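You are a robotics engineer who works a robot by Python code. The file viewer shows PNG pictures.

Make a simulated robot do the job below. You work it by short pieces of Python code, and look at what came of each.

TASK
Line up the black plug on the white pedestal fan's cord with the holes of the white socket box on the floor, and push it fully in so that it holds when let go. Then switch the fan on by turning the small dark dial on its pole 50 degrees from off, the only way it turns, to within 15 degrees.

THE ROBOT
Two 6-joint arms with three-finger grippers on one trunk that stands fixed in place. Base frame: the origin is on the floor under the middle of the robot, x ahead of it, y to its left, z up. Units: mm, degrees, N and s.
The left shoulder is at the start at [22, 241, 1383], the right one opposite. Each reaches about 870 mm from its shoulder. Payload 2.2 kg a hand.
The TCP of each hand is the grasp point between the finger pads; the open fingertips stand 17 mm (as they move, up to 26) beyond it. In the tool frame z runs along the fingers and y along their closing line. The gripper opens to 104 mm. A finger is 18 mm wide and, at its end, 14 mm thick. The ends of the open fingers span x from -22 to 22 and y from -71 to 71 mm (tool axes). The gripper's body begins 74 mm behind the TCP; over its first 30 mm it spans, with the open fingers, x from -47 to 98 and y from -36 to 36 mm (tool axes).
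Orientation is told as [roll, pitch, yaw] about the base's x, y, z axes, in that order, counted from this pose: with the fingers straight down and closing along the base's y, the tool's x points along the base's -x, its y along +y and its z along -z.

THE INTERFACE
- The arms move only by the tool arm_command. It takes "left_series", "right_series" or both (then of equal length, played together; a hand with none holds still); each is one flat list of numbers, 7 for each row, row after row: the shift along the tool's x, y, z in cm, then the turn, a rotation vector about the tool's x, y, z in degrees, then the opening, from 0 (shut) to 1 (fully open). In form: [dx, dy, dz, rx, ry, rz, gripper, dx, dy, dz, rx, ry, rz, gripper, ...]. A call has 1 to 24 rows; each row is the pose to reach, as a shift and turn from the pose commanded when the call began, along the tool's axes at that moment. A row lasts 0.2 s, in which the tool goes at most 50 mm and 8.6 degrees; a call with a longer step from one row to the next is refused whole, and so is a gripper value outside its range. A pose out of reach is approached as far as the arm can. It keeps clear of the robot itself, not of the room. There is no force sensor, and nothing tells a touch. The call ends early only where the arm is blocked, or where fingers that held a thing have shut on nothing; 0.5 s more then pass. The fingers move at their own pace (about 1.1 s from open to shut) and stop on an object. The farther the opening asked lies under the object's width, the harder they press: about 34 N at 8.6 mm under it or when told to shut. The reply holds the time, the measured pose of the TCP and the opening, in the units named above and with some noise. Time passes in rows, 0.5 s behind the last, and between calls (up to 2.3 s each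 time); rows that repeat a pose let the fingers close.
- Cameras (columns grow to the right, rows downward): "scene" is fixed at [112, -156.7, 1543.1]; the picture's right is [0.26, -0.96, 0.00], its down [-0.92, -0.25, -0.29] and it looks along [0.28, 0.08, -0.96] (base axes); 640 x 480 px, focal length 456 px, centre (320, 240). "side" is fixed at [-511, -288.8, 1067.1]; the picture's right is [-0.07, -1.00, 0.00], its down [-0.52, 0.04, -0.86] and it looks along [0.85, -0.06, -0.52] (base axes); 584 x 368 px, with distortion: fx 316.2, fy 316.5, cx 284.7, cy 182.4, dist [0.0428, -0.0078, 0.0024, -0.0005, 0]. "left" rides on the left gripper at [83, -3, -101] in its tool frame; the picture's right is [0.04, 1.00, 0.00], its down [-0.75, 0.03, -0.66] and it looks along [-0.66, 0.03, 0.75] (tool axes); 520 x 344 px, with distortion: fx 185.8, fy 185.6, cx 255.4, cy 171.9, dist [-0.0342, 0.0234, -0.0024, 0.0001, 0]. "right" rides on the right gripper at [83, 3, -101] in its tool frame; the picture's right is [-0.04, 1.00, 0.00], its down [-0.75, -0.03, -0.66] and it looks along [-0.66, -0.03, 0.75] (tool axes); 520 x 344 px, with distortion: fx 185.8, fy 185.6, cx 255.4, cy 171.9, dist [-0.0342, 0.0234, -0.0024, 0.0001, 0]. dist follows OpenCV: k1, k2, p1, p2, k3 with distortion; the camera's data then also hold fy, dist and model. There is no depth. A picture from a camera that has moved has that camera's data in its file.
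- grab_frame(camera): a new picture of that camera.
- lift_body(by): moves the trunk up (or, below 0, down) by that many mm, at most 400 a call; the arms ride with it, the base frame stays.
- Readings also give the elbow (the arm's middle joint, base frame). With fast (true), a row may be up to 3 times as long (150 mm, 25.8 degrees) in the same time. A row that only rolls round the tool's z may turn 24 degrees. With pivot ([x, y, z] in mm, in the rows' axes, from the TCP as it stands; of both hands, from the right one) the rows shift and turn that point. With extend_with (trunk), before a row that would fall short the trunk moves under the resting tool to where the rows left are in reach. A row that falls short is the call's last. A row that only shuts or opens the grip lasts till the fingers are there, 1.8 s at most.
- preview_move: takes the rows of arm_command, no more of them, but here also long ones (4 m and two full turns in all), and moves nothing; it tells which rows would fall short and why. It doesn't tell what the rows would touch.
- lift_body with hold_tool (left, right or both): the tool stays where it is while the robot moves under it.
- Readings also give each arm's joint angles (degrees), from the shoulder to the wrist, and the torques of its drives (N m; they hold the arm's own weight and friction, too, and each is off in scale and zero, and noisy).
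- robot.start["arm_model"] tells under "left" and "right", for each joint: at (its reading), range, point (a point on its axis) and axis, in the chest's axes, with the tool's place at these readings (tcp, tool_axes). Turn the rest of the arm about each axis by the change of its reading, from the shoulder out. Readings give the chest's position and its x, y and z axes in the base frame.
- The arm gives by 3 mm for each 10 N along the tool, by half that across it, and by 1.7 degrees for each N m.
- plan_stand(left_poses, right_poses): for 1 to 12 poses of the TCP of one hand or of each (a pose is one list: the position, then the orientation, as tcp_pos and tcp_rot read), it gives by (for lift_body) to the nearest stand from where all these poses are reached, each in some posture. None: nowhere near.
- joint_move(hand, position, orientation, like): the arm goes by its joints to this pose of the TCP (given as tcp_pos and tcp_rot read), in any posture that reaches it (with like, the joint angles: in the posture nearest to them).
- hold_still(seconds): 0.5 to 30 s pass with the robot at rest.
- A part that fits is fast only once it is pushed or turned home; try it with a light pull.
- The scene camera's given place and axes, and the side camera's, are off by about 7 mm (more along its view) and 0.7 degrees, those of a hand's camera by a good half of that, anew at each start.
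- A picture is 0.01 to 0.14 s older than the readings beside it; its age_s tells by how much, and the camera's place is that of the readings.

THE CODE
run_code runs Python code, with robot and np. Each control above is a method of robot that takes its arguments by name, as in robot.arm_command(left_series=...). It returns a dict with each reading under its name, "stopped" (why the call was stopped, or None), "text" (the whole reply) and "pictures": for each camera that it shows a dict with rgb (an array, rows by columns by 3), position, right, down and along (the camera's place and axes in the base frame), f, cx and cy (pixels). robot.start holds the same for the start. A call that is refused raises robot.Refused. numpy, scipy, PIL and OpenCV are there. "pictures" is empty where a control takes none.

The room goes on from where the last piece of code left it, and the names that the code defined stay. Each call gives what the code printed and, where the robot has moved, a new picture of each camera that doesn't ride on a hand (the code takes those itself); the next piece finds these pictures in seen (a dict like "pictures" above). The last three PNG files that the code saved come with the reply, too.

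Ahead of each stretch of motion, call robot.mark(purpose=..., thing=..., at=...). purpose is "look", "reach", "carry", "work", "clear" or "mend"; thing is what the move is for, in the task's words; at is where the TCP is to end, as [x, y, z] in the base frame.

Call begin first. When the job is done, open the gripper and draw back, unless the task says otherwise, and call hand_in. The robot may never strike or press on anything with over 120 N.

Request:
begin()

```text
The code runs in /workdir/runs/start0.
time: 0.0
left_tcp_pos: [501.2, 241.0, 974.8]
left_tcp_rot: [0.0, -0.1, 0.0]
left_grip_width: 104.1
left_joint angles: [26.2, 0.0, 0.0, 88.1, 0.0, -113.9, 0.0]
left_joint torques: [23.03, 0.51, 0.64, 5.06, -0.28, -0.09, -0.12]
left_elbow: [196.0, 239.0, 1085.2]
right_tcp_pos: [381.4, -466.3, 910.4]
right_tcp_rot: [0.0, 0.0, 0.0]
right_grip_width: 103.7
right_joint angles: [2.6, 39.6, 0.0, 93.4, 39.7, -94.9, 2.1]
right_joint torques: [10.06, 12.56, -0.84, 6.06, 0.05, -0.01, -0.01]
right_elbow: [64.3, -456.1, 1118.8]
trunk travel left (down, up): [-575.0, 167.0]
chest position: [2.4, -0.5, 1381.7]
chest axes: [[1.0, 0.0, -0.0072], [0.0, 1.0, 0.0001], [0.0072, -0.0001, 1.0]]
at 0 s; pictures: scene, side
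```

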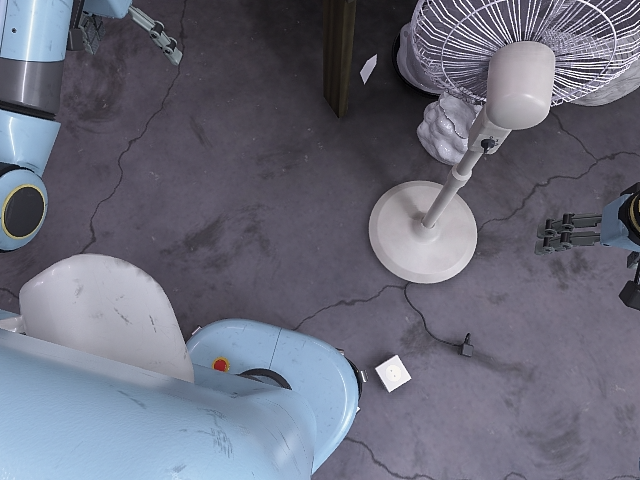

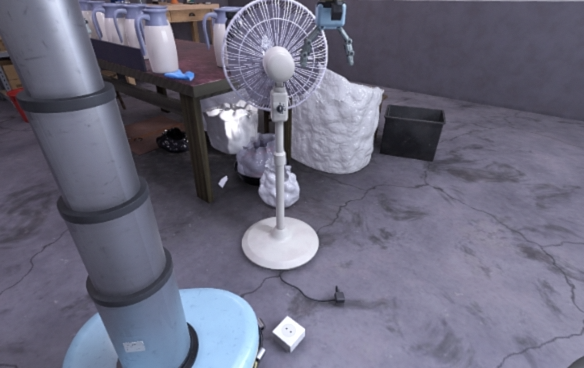

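```python
import numpy as np, cv2, json
from PIL import Image
S=robot.start
print(S.keys())
for k,v in S.items():
    if k not in('pictures','text'): print(k,v)
for c,p in S['pictures'].items():
    print(c,{k:v for k,v in p.items() if k!='rgb'})
def crop(img,x0,y0,x1,y1,s,name):
    im=Image.fromarray(img).crop((x0,y0,x1,y1)).resize((int((x1-x0)*s),int((y1-y0)*s)),Image.BICUBIC); im.save(name)
sc=S['pictures']['scene']['rgb']; sd=S['pictures']['side']['rgb']
crop(sc,360,300,500,410,7,'a.png')
crop(sd,255,265,365,365,8,'b.png')
crop(sc,440,100,540,200,8,'c.png')
```

```text
dict_keys(['stopped', 'text', 'time', 'left_tcp_pos', 'left_tcp_rot', 'left_grip_width', 'left_joint angles', 'left_joint torques', 'left_elbow', 'right_tcp_pos', 'right_tcp_rot', 'right_grip_width', 'right_joint angles', 'right_joint torques', 'right_elbow', 'trunk travel left (down, up)', 'chest position', 'chest axes', 'pictures', 'arm_model'])
stopped None
time 0.0
left_tcp_pos [501.2, 241.0, 974.8]
left_tcp_rot [0.0, -0.1, 0.0]
left_grip_width 104.1
left_joint angles [26.2, 0.0, 0.0, 88.1, 0.0, -113.9, 0.0]
left_joint torques [23.03, 0.51, 0.64, 5.06, -0.28, -0.09, -0.12]
left_elbow [196.0, 239.0, 1085.2]
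right_tcp_pos [381.4, -466.3, 910.4]
right_tcp_rot [0.0, 0.0, 0.0]
right_grip_width 103.7
right_joint angles [2.6, 39.6, 0.0, 93.4, 39.7, -94.9, 2.1]
right_joint torques [10.06, 12.56, -0.84, 6.06, 0.05, -0.01, -0.01]
right_elbow [64.3, -456.1, 1118.8]
trunk travel left (down, up) [-575.0, 167.0]
chest position [2.4, -0.5, 1381.7]
chest axes [[1.0, 0.0, -0.0072], [0.0, 1.0, 0.0001], [0.0072, -0.0001, 1.0]]
arm_model {'left': {'at': [26.15, 0.01, 0.0, 88.1, 0.01, -113.86, 0.02], 'range': [[-66.0, 170.0], [-23.0, 147.0], [0.0, 0.0], [2.0, 144.0], [-164.0, 164.0], [-115.0, 115.0], [-172.0, 172.0]], 'point': [[19.5, 170.4, 0.2], [19.5, 241.3, 0.2], [65.0, 241.4, -92.2], [198.2, 241.4, -294.4], [303.1, 241.4, -280.4], [499.5, 241.4, -191.9], [499.9, 241.4, -246.9]], 'axis': [[0.0, -1.0, 0.0001], [0.8975, 0.0, 0.4411], [0.0, 0.0, 0.0], [0.0001, -1.0, -0.0001], [-0.9116, -0.0001, -0.4111], [0.0, -1.0, 0.0001], [-0.0072, 0.0001, 1.0]], 'slides': [False, False, False, False, False, False, False], 'tcp': [501.0, 241.4, -404.0], 'tool_axes': [[-1.0, -0.0003, -0.0072], [-0.0003, 1.0, -0.0001], [0.0072, -0.0001, -1.0]]}, 'right': {'at': [2.65, 39.58, 0.0, 93.39, 39.72, -94.88, 2.15], 'range': [[-66.0, 170.0], [-23.0, 147.0], [0.0, 0.0], [2.0, 144.0], [-164.0, 164.0], [-115.0, 115.0], [-172.0, 172.0]], 'point': [[19.5, -170.1, 0.3], [19.5, -241.0, 0.3], [23.2, -306.6, -79.0], [62.2, -459.7, -262.5], [166.0, -475.3, -276.5], [380.4, -467.2, -256.7], [380.7, -467.2, -311.7]], 'axis': [[0.0, -1.0, 0.0001], [-0.9989, 0.0, -0.0466], [0.0, 0.0, 0.0], [-0.0297, -0.7706, 0.6366], [0.995, 0.0377, 0.092], [0.0378, -0.9993, 0.0004], [0.0069, -0.0001, -1.0]], 'slides': [False, False, False, False, False, False, False], 'tcp': [381.8, -467.2, -468.8], 'tool_axes': [[-1.0, -0.0004, -0.0069], [-0.0004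, 1.0, -0.0001], [0.0069, -0.0001, -1.0]]}}
scene {'position': array([ 112. , -156.7, 1543.1]), 'right': array([ 0.2632, -0.9647,  0.    ]), 'down': array([-0.9223, -0.2516, -0.2934]), 'along': array([ 0.2831,  0.0772, -0.956 ]), 'f': 455.7, 'cx': 320.0, 'cy': 240.0, 'age_s': 0.088}
right {'position': array([ 298.8, -464.6, 1011.5]), 'right': array([ 0.0392,  0.9992, -0.    ]), 'down': array([ 0.7534, -0.0295,  0.6569]), 'along': array([ 0.6564, -0.0257, -0.754 ]), 'f': 185.8, 'cx': 255.4, 'cy': 171.9, 'fy': 185.6, 'dist': array([-0.0342,  0.0234, -0.0024,  0.0001,  0.    ]), 'model': 'radial', 'age_s': 0.057}
left {'position': array([ 417.9,  237.8, 1074.8]), 'right': array([-4.060e-02,  9.992e-01, -9.000e-04]), 'down': array([0.754 , 0.0312, 0.6561]), 'along': array([ 0.6556,  0.026 , -0.7546]), 'f': 185.8, 'cx': 255.4, 'cy': 171.9, 'fy': 185.6, 'dist': array([-0.0342,  0.0234, -0.0024,  0.0001,  0.    ]), 'model': 'radial', 'age_s': 0.034}
side {'position': array([-511. , -288.8, 1067.1]), 'right': array([-0.0741, -0.9973,  0.    ]), 'down': array([-0.5157,  0.0383, -0.8559]), 'along': array([ 0.8535, -0.0634, -0.5172]), 'f': 316.2, 'cx': 284.7, 'cy': 182.4, 'fy': 316.5, 'dist': array([ 0.0428, -0.0078,  0.0024, -0.0005,  0.    ]), 'model': 'radial', 'age_s': 0.096}
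at 0 s; pictures: a.png, b.png, c.png
```

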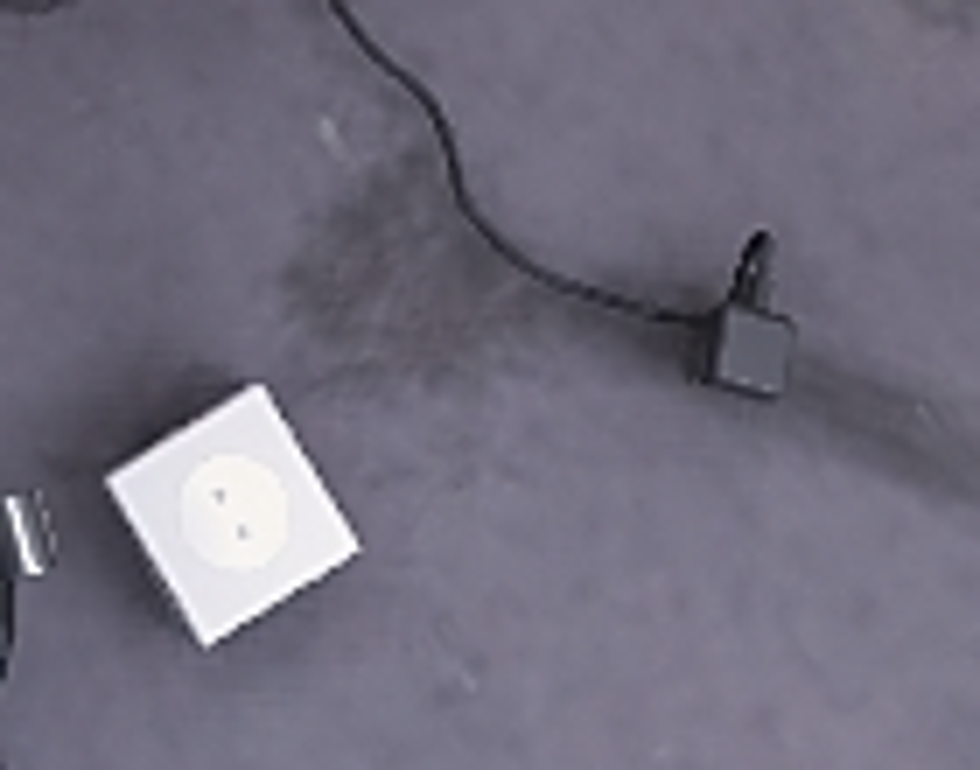

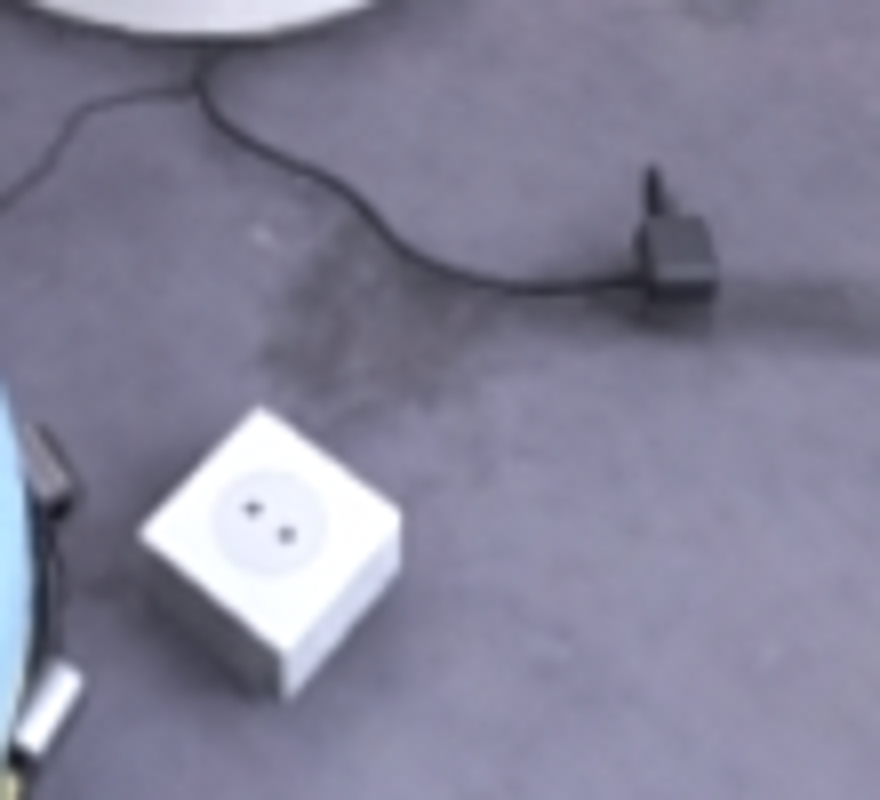

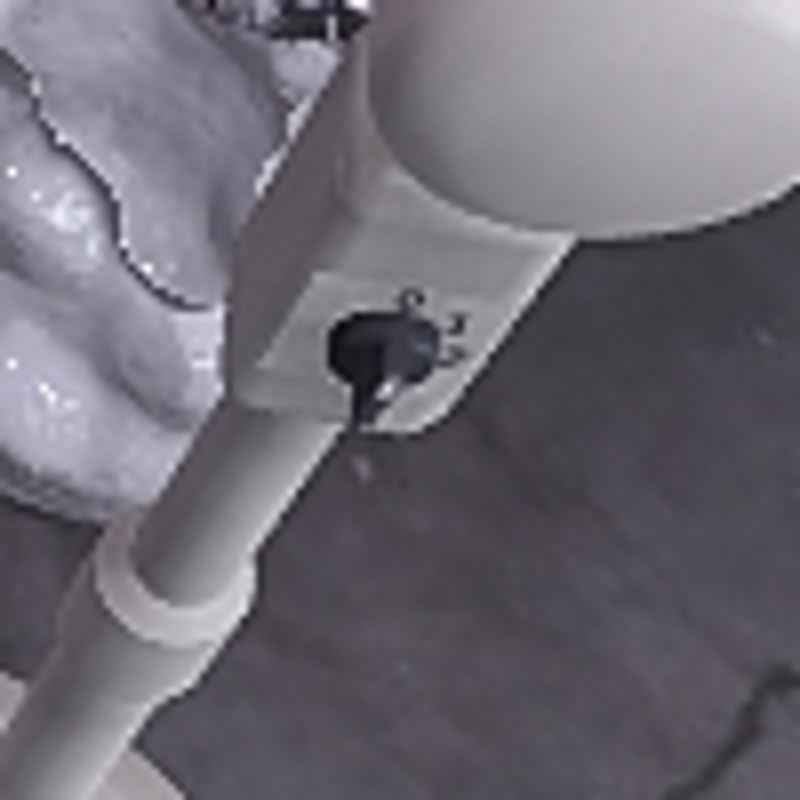

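```python
from scipy.spatial.transform import Rotation as Rot
def K(p): return np.array([[p['f'],0,p['cx']],[0,p.get('fy',p['f']),p['cy']],[0,0,1.]])
def Rc(p):
    M=np.array([p['right'],p['down'],p['along']]).T
    U,_,Vt=np.linalg.svd(M); return U@Vt
def ray(p,uv):
    d=p.get('dist',np.zeros(5))
    n=cv2.undistortPoints(np.array([[uv]],float),K(p),np.array(d,float))[0,0]
    v=Rc(p)@np.array([n[0],n[1],1]); return np.array(p['position'],float),v/np.linalg.norm(v)
def proj(p,X):
    X=np.atleast_2d(np.array(X,float)); Y=(X-p['position'])@Rc(p)
    uv,_=cv2.projectPoints(Y,np.zeros(3),np.zeros(3),K(p),np.array(p.get('dist',np.zeros(5)),float)); return uv[:,0].squeeze()
def onz(p,uv,z):
    o,v=ray(p,uv); return o+v*(z-o[2])/v[2]
def tri(*obs):
    A=np.zeros((3,3));b=np.zeros(3);rs=[]
    for p,uv in obs:
        o,v=ray(p,uv);M=np.eye(3)-np.outer(v,v);A+=M;b+=M@o;rs.append((o,M))
    X=np.linalg.solve(A,b); return X,[round(float(np.linalg.norm(M@(X-o))),1) for o,M in rs]
np.set_printoptions(precision=2,suppress=True)
P0=S['pictures']; ps=P0['scene']; pd=P0['side']
A=lambda x,y:(360+x/7-.5,300+y/7-.5)
B=lambda x,y:(255+x/8-.5,265+y/8-.5)
for n,a,b in [('c far',(258,383),(260,405)),('c left',(105,481),(139,535)),('c near',(207,648),(285,648)),('c right',(361,547),(402,516)),('h1',(220,495),(252,509)),('h2',(242,532),(287,535)),('pin tip',(763,232),(653,166)),('plug top c',(755,352),(680,245)),('pl tl',(728,305),(645,217)),('pl tr',(797,322),(705,217)),('pl br',(779,395),(716,270)),('pl bl',(712,380),(652,272))]:
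    print(n,*tri((ps,A(*a)),(pd,B(*b))))
print('dial',tri((ps,(440+385/8-.5,100+350/8-.5)),(pd,(280,108))))
crop(sd,255,80,305,130,14,'a.png')
Image.fromarray(P0['right']['rgb']).resize((1040,688),Image.BICUBIC).save('b.png')
Image.fromarray(sd).resize((1168,736),Image.BICUBIC).save('c.png')
```

```text
c far [ 251.9  -363.8    28.42] [9.9, 9.9]
c left [ 190.59 -305.33   29.53] [10.2, 10.2]
c near [ 132.37 -365.39   33.03] [10.5, 10.5]
c right [ 193.74 -424.04   25.53] [10.9, 10.9]
h1 [ 198.49 -356.67   30.74] [10.7, 10.7]
h2 [ 185.56 -370.65   29.54] [10.1, 10.1]
pin tip [ 383.31 -579.11   19.62] [9.7, 9.7]
plug top c [ 326.61 -580.87   28.79] [11.0, 11.0]
pl tl [ 344.36 -566.15   28.71] [10.1, 10.1]
pl tr [ 345.78 -598.44   24.82] [11.1, 11.1]
pl br [ 310.49 -594.94   29.08] [10.8, 10.8]
pl bl [ 308.31 -562.55   33.2 ] [11.2, 11.2]
dial (array([ 660.78, -364.26,  689.24]), [6.5, 6.5])
at 0 s; pictures: a.png, b.png, c.png
```

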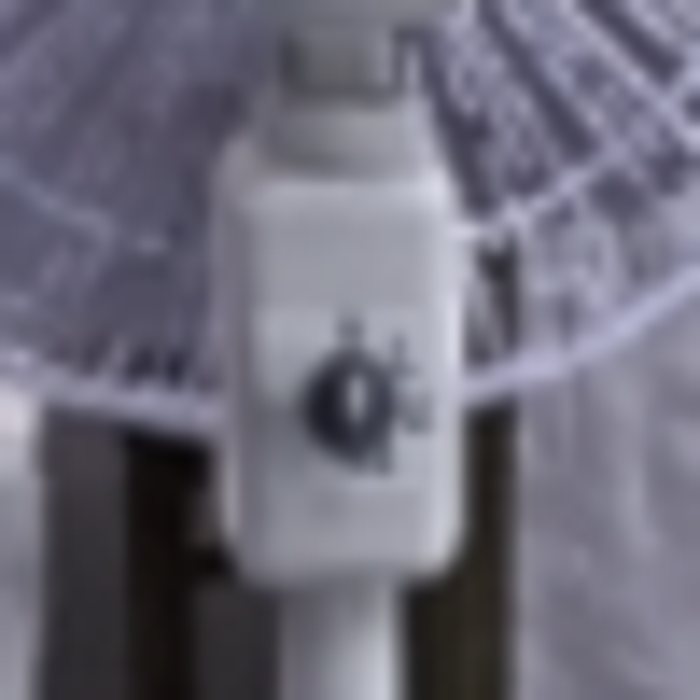

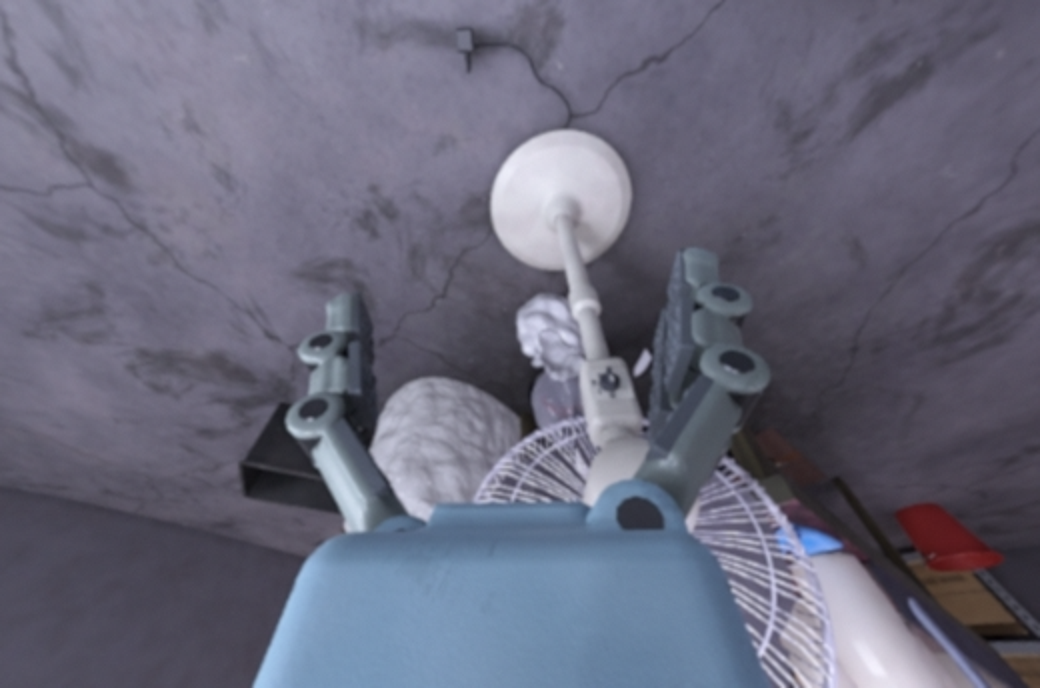

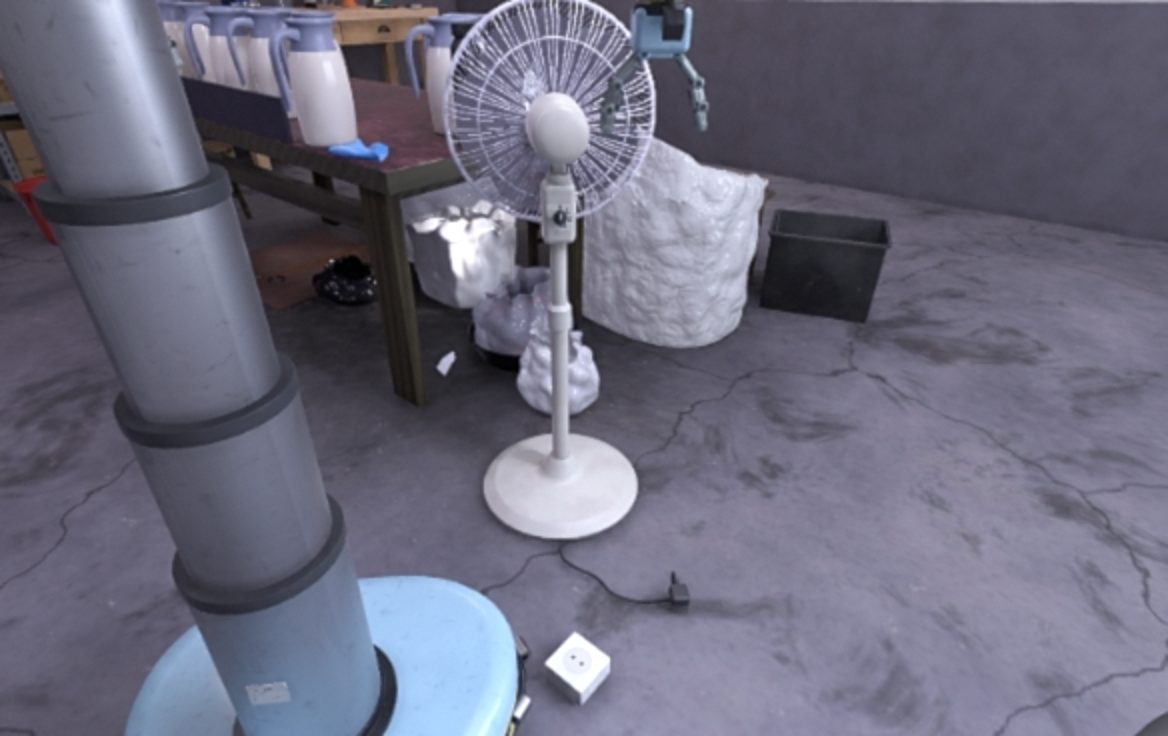

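```python
def avg(cam,n=8):
    fs=[robot.grab_frame(camera=cam) for _ in range(n)]
    ps_=[f['pictures'][cam] for f in fs]
    p=dict(ps_[-1]); p['rgb']=np.clip(np.mean([q['rgb'].astype(float) for q in ps_],0)+.5,0,255).astype(np.uint8)
    for k in('position','right','down','along'): p[k]=np.mean([q[k] for q in ps_],0)
    p['time']=fs[-1].get('time')
    return p
f=robot.grab_frame(camera='scene'); print(f['text'], f.keys())
ps=avg('scene'); pd=avg('side'); pr0=avg('right')
print(pr0['time'])
def crop(img,x0,y0,x1,y1,s,name,g=1.0):
    im=(255*(img/255.)**g).astype(np.uint8)
    Image.fromarray(im).crop((x0,y0,x1,y1)).resize((int((x1-x0)*s),int((y1-y0)*s)),Image.LANCZOS).save(name)
crop(ps['rgb'],448,325,484,365,20,'a.png',.6)
crop(pd['rgb'],322,278,356,312,22,'b.png',.6)
crop(pr0['rgb'],215,5,255,45,20,'c.png',.6)
cord=[(408,283),(404.5,290),(408,301),(415,309),(421,315),(425,328),(432,336),(443,341),(453,345),(462,346)]
C=np.array([onz(ps,c,3) for c in cord]); print(C, np.linalg.norm(np.diff(C,axis=0),axis=1).sum())
print('fan base',[onz(ps,c,15) for c in [(369,230),(477,232),(423,181),(423,283)]])
print('robot base',[onz(ps,c,z) for c,z in [((359,390),250),((366,377),100),((340,350),250),((340,440),250),((240,320),250)]])
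```

```text
taken dict_keys(['stopped', 'text', 'taken', 'pictures'])
None
[[ 498.52 -364.67    3.  ]
 [ 471.52 -358.2     3.  ]
 [ 437.64 -377.63    3.  ]
 [ 417.27 -406.1     3.  ]
 [ 402.78 -429.7     3.  ]
 [ 363.88 -451.24    3.  ]
 [ 344.22 -478.86    3.  ]
 [ 337.81 -517.14    3.  ]
 [ 333.75 -551.41    3.  ]
 [ 338.38 -580.64    3.  ]] 310.80579124419705
fan base [array([ 645.66, -190.5 ,   15.  ]), array([ 738.68, -559.68,   15.  ]), array([ 881.  , -336.93,   15.  ]), array([ 508.96, -412.38,   15.  ])]
robot base [array([ 114.48, -265.02,  250.  ]), array([ 156.73, -289.12,  100.  ]), array([ 202.67, -189.27,  250.  ]), array([ -19.31, -246.77,  250.  ]), array([208.21, 103.08, 250.  ])]
at 0 s; pictures: a.png, b.png, c.png
```

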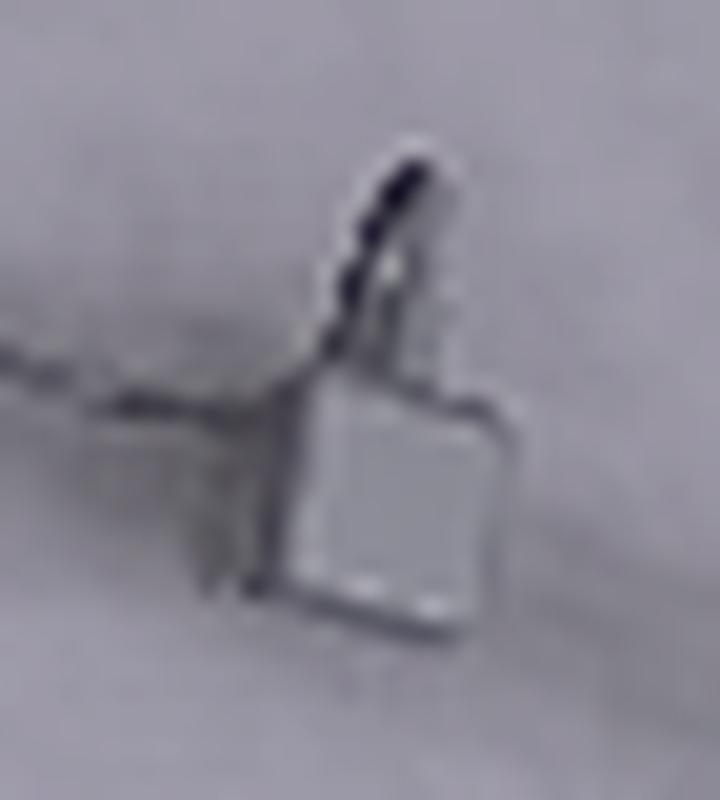

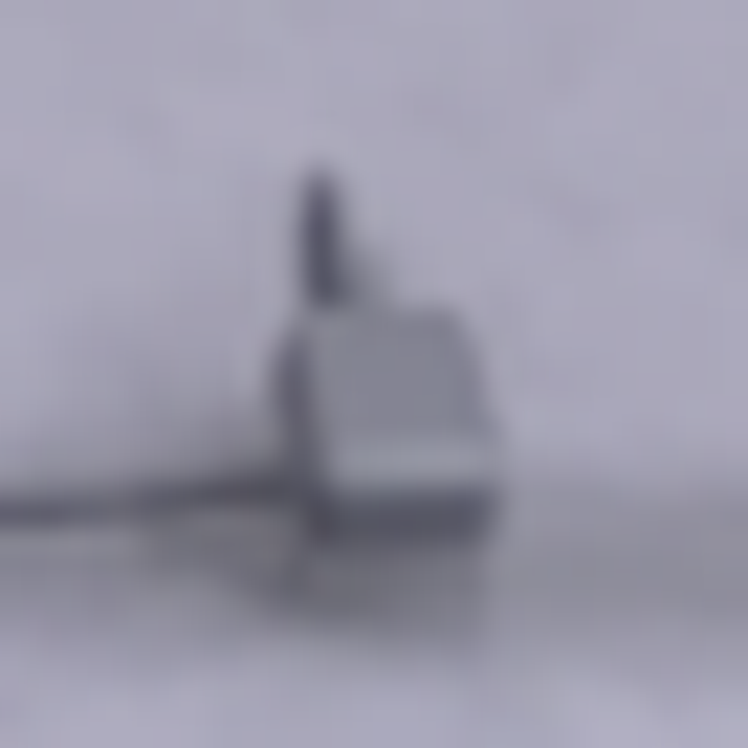

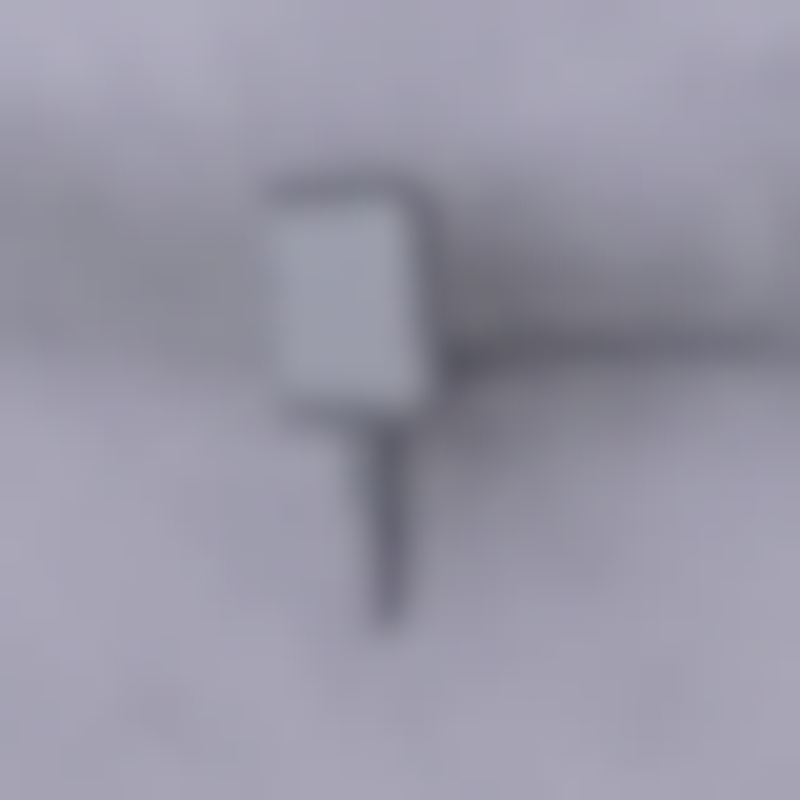

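```python
print('leg',tri((ps,(338,117)),(pd,(211,202))))
for z in(700,750,800): print(z,[onz(pd,c,z) for c in [(193,88),(100,62),(225,80)]])
print('motor back',tri((ps,(520,108)),(pd,(279,66)),(pr0,(312,240))))
pl=P0['left']; Image.fromarray(pl['rgb'][::-1,::-1]).resize((1040,688),Image.BICUBIC).save('a.png')
print('plug',tri((ps,(467.5,350)),(pd,(339.5,295)),(pr0,(231.7,19.8))))
for poses in ([[327,-575,35,0,0,0],[190,-360,65,0,0,47]],[[327,-575,35,0,0,0],[190,-360,65,0,0,-43]],[[327,-575,35,0,-30,0],[190,-360,65,0,-30,-43]],[[327,-575,35,0,30,0],[190,-360,65,0,30,-43]],[[650,-364,690,0,-90,0]]):
    r=robot.plan_stand(right_poses=poses); print(poses,r['text'])
```

```text
leg (array([1071.3 ,   32.83,   -7.68]), [0.3, 0.3])
700 [array([923.63,   7.93, 700.  ]), array([1528.29,  637.1 ,  700.  ]), array([1062.36, -118.92,  700.  ])]
750 [array([728.23, -32.49, 750.  ]), array([1250.53,  510.99,  750.  ]), array([ 848.07, -142.05,  750.  ])]
800 [array([532.83, -72.9 , 800.  ]), array([972.78, 384.88, 800.  ]), array([ 633.77, -165.19,  800.  ])]
motor back (array([ 643.23, -366.22,  838.08]), [11.9, 12.2, 10.8])
plug (array([ 321.27, -572.57,   40.46]), [16.6, 7.1, 10.5])
[[327, -575, 35, 0, 0, 0], [190, -360, 65, 0, 0, 47]] by: None
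[[327, -575, 35, 0, 0, 0], [190, -360, 65, 0, 0, -43]] by: None
[[327, -575, 35, 0, -30, 0], [190, -360, 65, 0, -30, -43]] by: None
[[327, -575, 35, 0, 30, 0], [190, -360, 65, 0, 30, -43]] by: None
[[650, -364, 690, 0, -90, 0]] by: -400.0
at 0 s; pictures: scene, side, a.png
```

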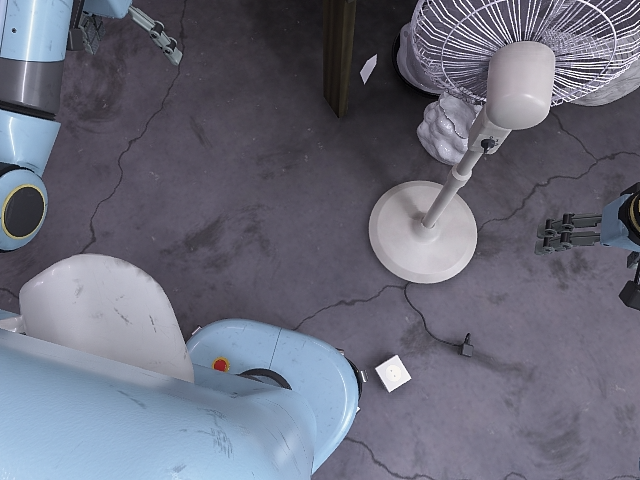

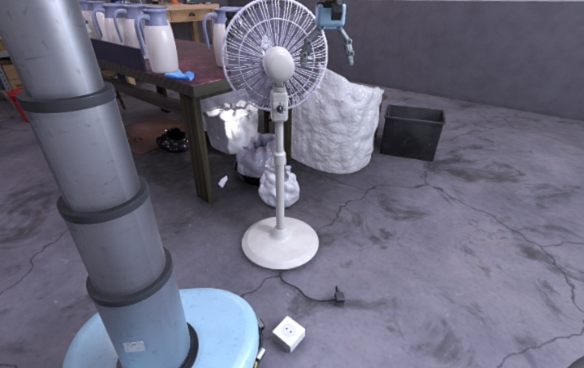

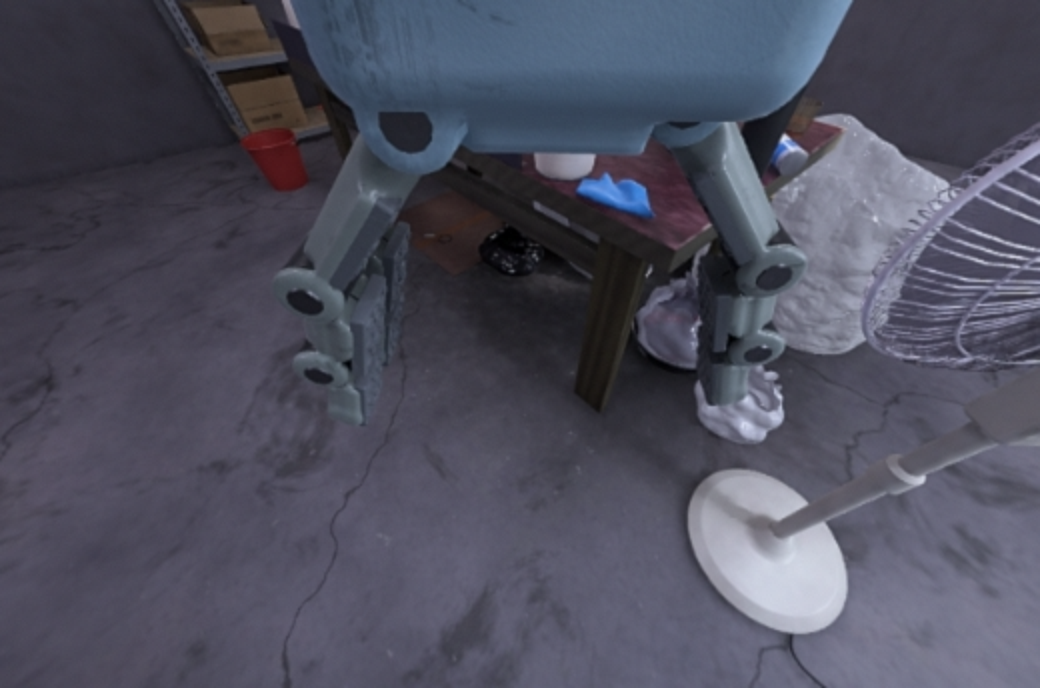

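```python
import time
t=time.time()
for pos in ([322,-573,40],[322,-573,70],[322,-573,120],[190,-360,80]):
    for o in ([0,0,0],[0,0,90],[0,0,-90],[0,0,47],[0,0,-43],[-20,-20,0]):
        r=robot.plan_stand(right_poses=[pos+o]); print(pos,o,r['text'])
print(time.time()-t)
```

```text
[322, -573, 40] [0, 0, 0] by: None
[322, -573, 40] [0, 0, 90] by: None
[322, -573, 40] [0, 0, -90] by: None
[322, -573, 40] [0, 0, 47] by: None
[322, -573, 40] [0, 0, -43] by: None
[322, -573, 40] [-20, -20, 0] by: None
[322, -573, 70] [0, 0, 0] by: None
[322, -573, 70] [0, 0, 90] by: None
[322, -573, 70] [0, 0, -90] by: None
[322, -573, 70] [0, 0, 47] by: None
[322, -573, 70] [0, 0, -43] by: None
[322, -573, 70] [-20, -20, 0] by: None
[322, -573, 120] [0, 0, 0] by: None
[322, -573, 120] [0, 0, 90] by: None
[322, -573, 120] [0, 0, -90] by: None
[322, -573, 120] [0, 0, 47] by: None
[322, -573, 120] [0, 0, -43] by: None
[322, -573, 120] [-20, -20, 0] by: None
[190, -360, 80] [0, 0, 0] by: -500.0
[190, -360, 80] [0, 0, 90] by: -500.0
[190, -360, 80] [0, 0, -90] by: -500.0
[190, -360, 80] [0, 0, 47] by: -500.0
[190, -360, 80] [0, 0, -43] by: -500.0
[190, -360, 80] [-20, -20, 0] by: -500.0
2.8493378162384033
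at 0 s; pictures: scene, side
```

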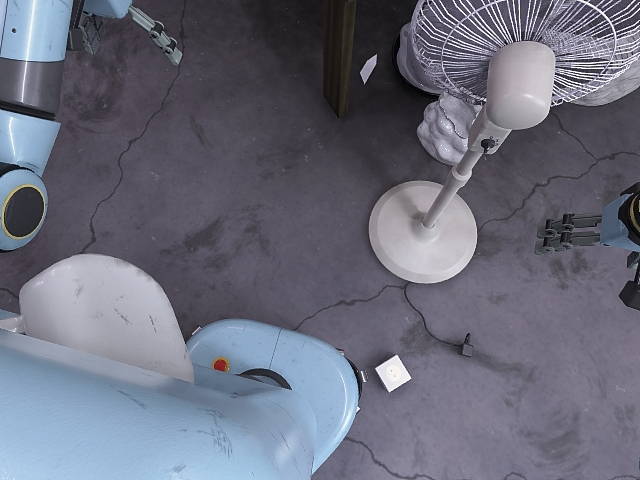

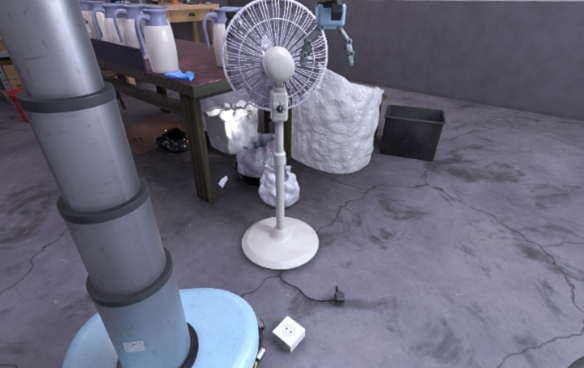

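```python
from scipy.optimize import least_squares
AM=S['arm_model']['right']
R0=np.diag([-1.,1,-1])
def rpy2R(r): return Rot.from_euler('xyz',r,degrees=True).as_matrix()@R0
def R2rpy(R): return Rot.from_matrix(R@R0.T).as_euler('xyz',degrees=True)
def fk(q,full=False):
    R=np.eye(3);t=np.zeros(3);pts=[]
    for i in range(7):
        a=np.array(AM['axis'][i]);p=np.array(AM['point'][i]);pts.append(R@p+t)
        if np.linalg.norm(a)<.5: continue
        Ri=Rot.from_rotvec(a/np.linalg.norm(a)*np.radians(q[i]-AM['at'][i])).as_matrix()
        t=t+R@(p-Ri@p);R=R@Ri
    out=(R@np.array(AM['tcp'])+t,R@np.array(AM['tool_axes']).T)
    return out+(np.array(pts),) if full else out
for e in(2,5,10,20,30,40):
    q=list(AM['at']);q[3]=e;p,R,pts=fk(q,True);print(e,np.linalg.norm(pts[5]-pts[1]))
for z in(130,140,150,160,180,200,220,250): print(z,robot.plan_stand(right_poses=[[322,-573,z,0,0,0]])['text'])
for z in(40,50,60,70,80,90,100,120,140): print('tilt',z,robot.plan_stand(right_poses=[[322,-573,z,-22,-22,0]])['text'])
for z in(-10,0,10,20,30,40,50,60): print('sock',z,robot.plan_stand(right_poses=[[190,-360,z,0,0,0]])['text'])
```

```text
2 661.0456029481152
5 662.1134619596202
10 662.8861905924585
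20 660.6529767973544
30 653.3997791661269
40 641.1820691833245
130 by: None
140 by: None
150 by: None
160 by: None
180 by: -500.0
200 by: -500.0
220 by: -500.0
250 by: -500.0
tilt 40 by: None
tilt 50 by: None
tilt 60 by: None
tilt 70 by: None
tilt 80 by: None
tilt 90 by: None
tilt 100 by: None
tilt 120 by: None
tilt 140 by: -500.0
sock -10 by: None
sock 0 by: None
sock 10 by: None
sock 20 by: None
sock 30 by: None
sock 40 by: None
sock 50 by: -500.0
sock 60 by: -500.0
at 0 s; pictures: scene, side
```

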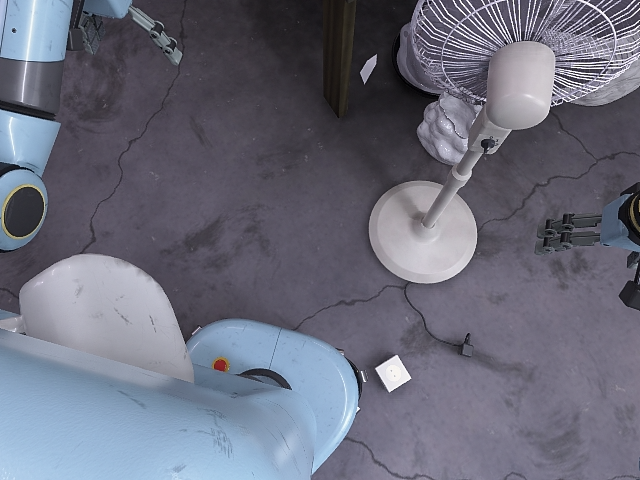

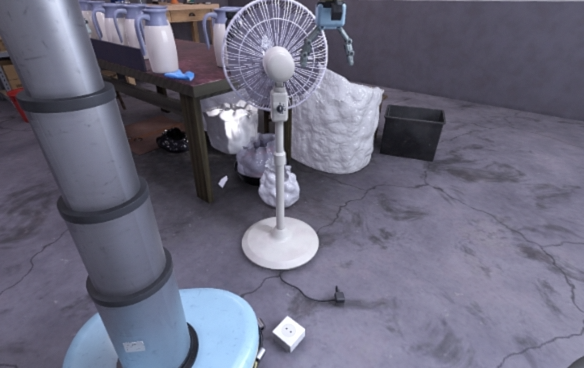

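```python
def by(p,o=(0,0,0)):
    r=robot.plan_stand(right_poses=[list(map(float,p))+list(o)]); return r['by']
def zmin(x,y,lev):
    lo,hi=-100,900
    for _ in range(9):
        m=(lo+hi)/2; b=by([x,y,m])
        if b is not None and b>=lev-1: hi=m
        else: lo=m
    return hi
for lev in(-300,-400,-500):
    pts=np.array([[x,y,zmin(x,y,lev)+212] for x,y in[(0,-500),(200,-450),(400,-400),(500,-400),(320,-570)]])
    r=least_squares(lambda s:np.linalg.norm(pts-[s[0],-241,s[1]],axis=1)-s[2],[22,1383+lev,660]); print(lev,r.x,r.fun)
```

```text
-300 [  47.15 1116.51  569.49] [-3.89  1.06 -2.28 -4.83  9.94]
-400 [  66.65 1031.14  585.65] [-5.49 -0.11 -1.69 -8.25 15.55]
-500 [112.88 877.17 631.06] [-0.26  0.32 -0.34 -0.1   0.39]
at 0 s; pictures: scene, side
```

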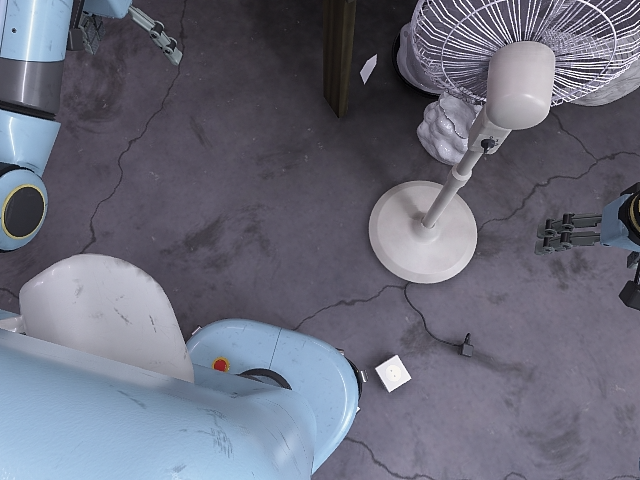

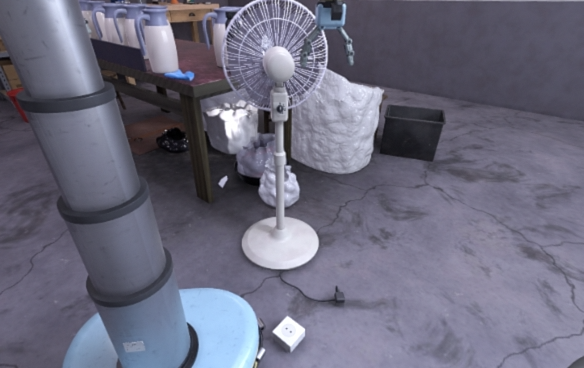

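```python
robot.mark(purpose='reach',thing='black plug',at=[381,-466,335])
r=robot.lift_body(by=-400); print(r['text'])
pr1=avg('right',4); st1=r
if r['stopped'] is None:
    r=robot.lift_body(by=-175); print(r['text'])
st=r
pr2=avg('right',6); st2=r
Image.fromarray(pr2['rgb']).resize((1040,688),Image.BICUBIC).save('a.png')
```

```text
time: 6.0
left_tcp_pos: [467.9, 241.4, 497.8]
left_tcp_rot: [-0.1, 9.5, 0.0]
left_grip_width: 104.1
left_joint angles: [27.0, 0.1, 0.0, 92.5, 0.2, -115.2, 0.0]
left_joint torques: [18.28, 0.31, 0.62, 4.98, -0.29, -0.32, -0.1]
left_elbow: [190.2, 242.5, 647.5]
right_tcp_pos: [380.2, -466.9, 509.8]
right_tcp_rot: [-0.1, 0.3, -0.1]
right_grip_width: 103.7
right_joint angles: [2.2, 50.1, 0.0, 104.3, 48.7, -87.8, 10.9]
right_joint torques: [6.81, 12.59, -0.62, 4.76, 0.05, 0.0, -0.01]
right_elbow: [69.5, -503.5, 755.0]
trunk travel left (down, up): [-175.0, 567.0]
chest position: [62.9, 0.0, 983.0]
chest axes: [[0.9708, 0.0, -0.2397], [0.0, 1.0, 0.0001], [0.2397, -0.0001, 0.9708]]
the left hand was carried 33.0 mm aside
time: 8.8
left_tcp_pos: [402.4, 241.6, 242.7]
left_tcp_rot: [0.1, 22.6, 0.0]
left_grip_width: 104.1
left_joint angles: [27.3, 0.0, 0.0, 93.5, 0.0, -115.1, 0.0]
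left_joint torques: [12.43, 0.01, 0.81, 4.53, -0.28, -0.62, -0.08]
left_elbow: [163.6, 241.4, 455.7]
right_tcp_pos: [381.6, -467.7, 336.6]
right_tcp_rot: [0.0, -0.1, 0.0]
right_grip_width: 103.7
right_joint angles: [-1.8, 67.1, 0.0, 113.4, 57.5, -71.0, 22.8]
right_joint torques: [5.4, 12.67, -0.79, 3.63, 0.03, -0.05, -0.02]
right_elbow: [102.3, -556.7, 668.5]
trunk travel left (down, up): [0.0, 742.0]
chest position: [123.7, -0.4, 808.0]
chest axes: [[0.8812, 0.0001, -0.4728], [0.0, 1.0, 0.0002], [0.4728, -0.0002, 0.8812]]
the left hand was carried 66.0 mm aside
at 9 s; pictures: scene, side, a.png
```

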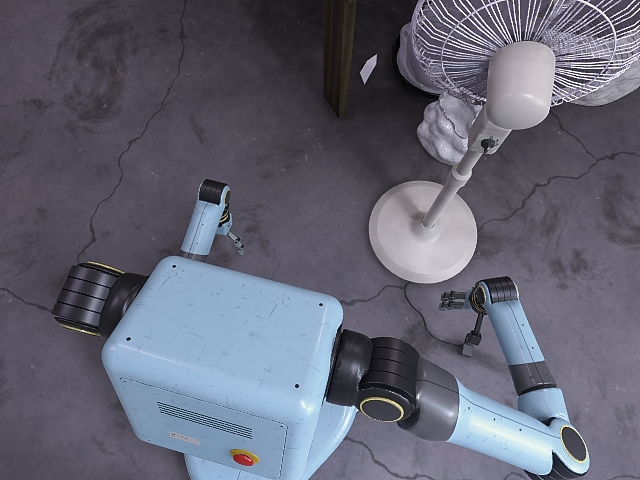

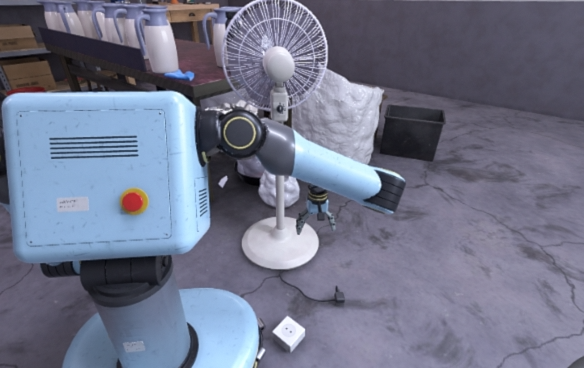

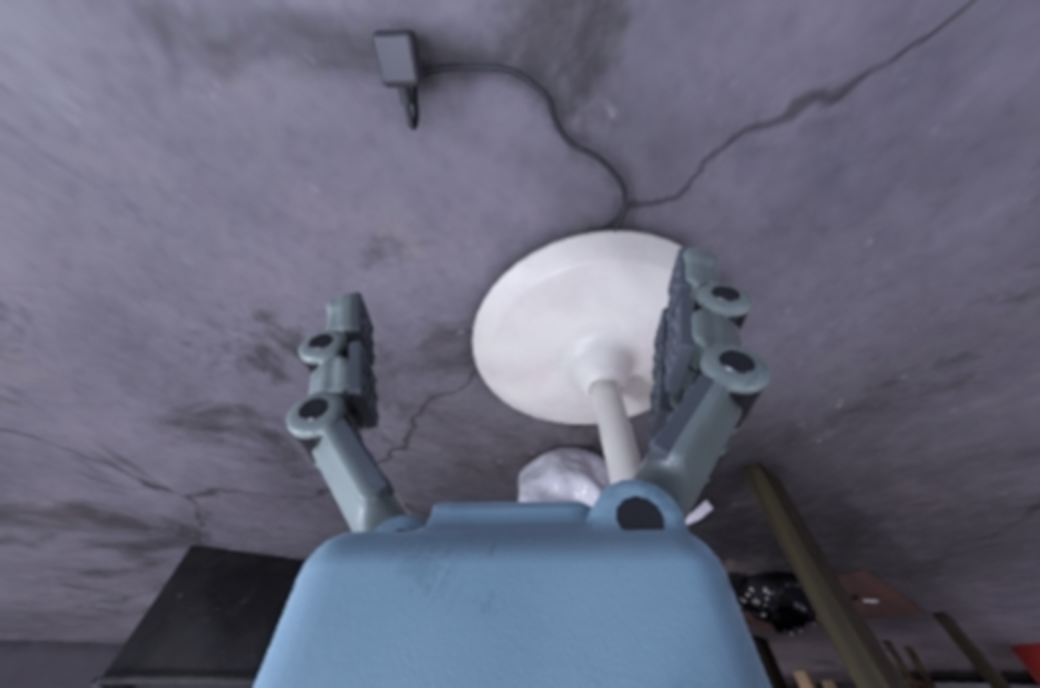

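```python
crop(pr2['rgb'],170,5,240,75,12,'a.png',.7)
u=proj(pr1,[330,-570,40]);print(u)
crop(pr1['rgb'],190,5,240,55,16,'b.png',.7)
```

```text
[213.39  32.04]
at 9 s; pictures: a.png, b.png
```

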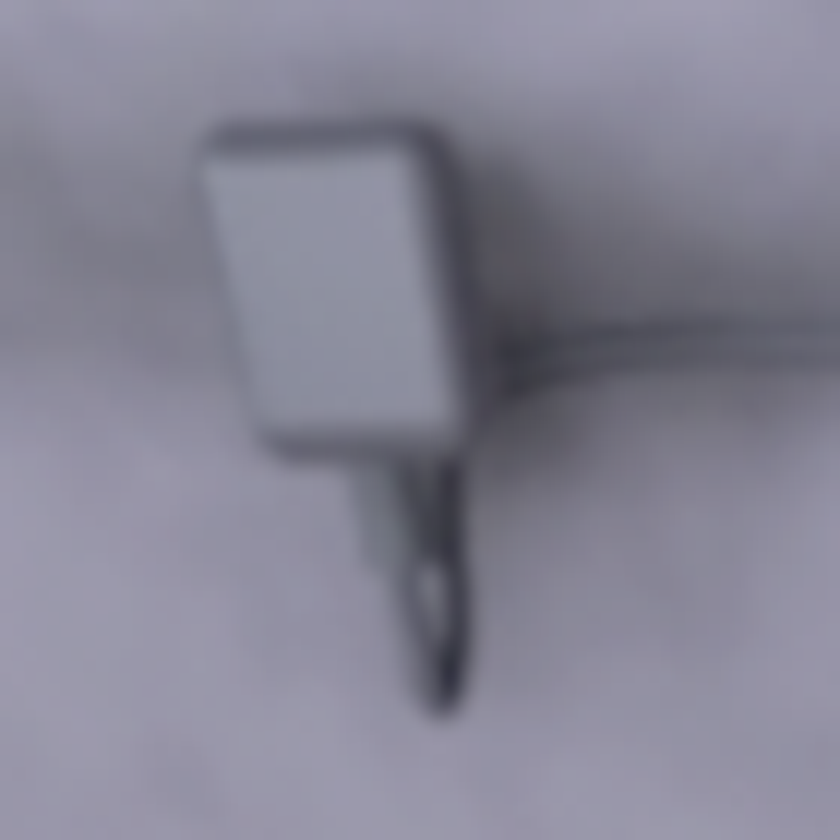

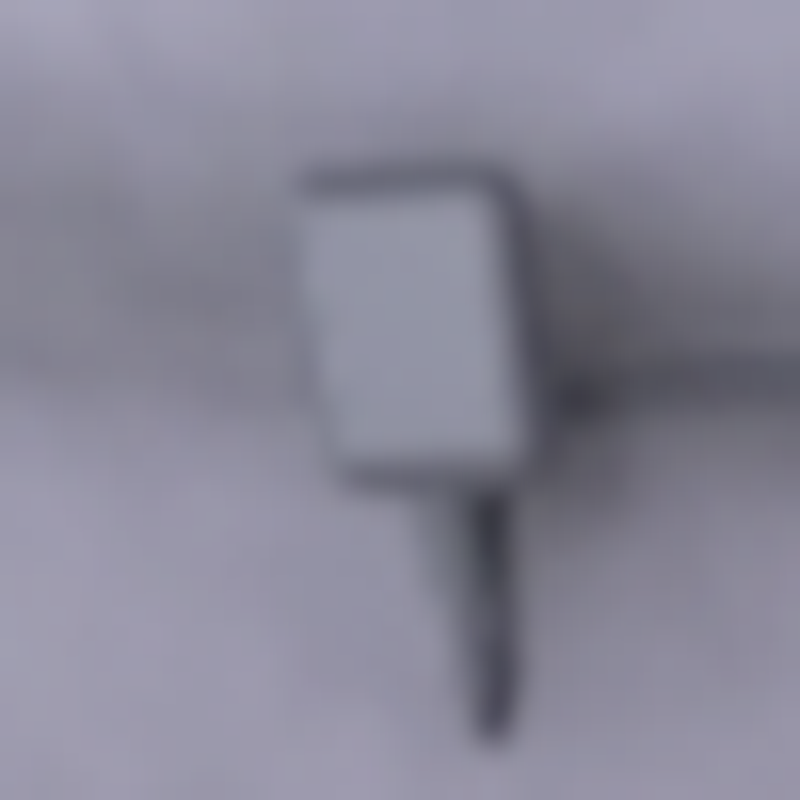

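```python
def ortho(p,x0,x1,y0,y1,res,z=0):
    xs=np.arange(x1,x0,-res);ys=np.arange(y1,y0,-res)
    X,Y=np.meshgrid(xs,ys,indexing='ij');P=np.stack([X,Y,np.full_like(X,z,dtype=float)],-1).reshape(-1,3).astype(float)
    uv=fproj(p,P).reshape(len(xs),len(ys),2).astype(np.float32)
    return cv2.remap(p['rgb'],uv[...,0],uv[...,1],cv2.INTER_CUBIC,borderValue=0)
def fproj(p,X):
    Y=(np.atleast_2d(X)-p['position'])@Rc(p); z=np.maximum(Y[:,2],1e-3); x=Y[:,0]/z;y=Y[:,1]/z
    k1,k2,p1,p2,k3=p.get('dist',np.zeros(5)); r2=np.minimum(x*x+y*y,4.0); s=1+k1*r2+k2*r2*r2
    xd=x*s+2*p1*x*y+p2*(r2+2*x*x); yd=y*s+p1*(r2+2*y*y)+2*p2*x*y
    return np.stack([p['f']*xd+p['cx'],p.get('fy',p['f'])*yd+p['cy']],-1)
ims=[ortho(p,0,1000,-1100,-100,2.5) for p in(ps,pd,pr0,pr1,pr2,P0['left'])]
Image.fromarray(np.vstack([np.hstack(ims[:3]),np.hstack(ims[3:])])).save('a.png')
crop(ps['rgb'],280,310,420,480,5,'b.png'); crop(pd['rgb'],180,270,320,368,7,'c.png')
```

```text
at 9 s; pictures: a.png, b.png, c.png
```

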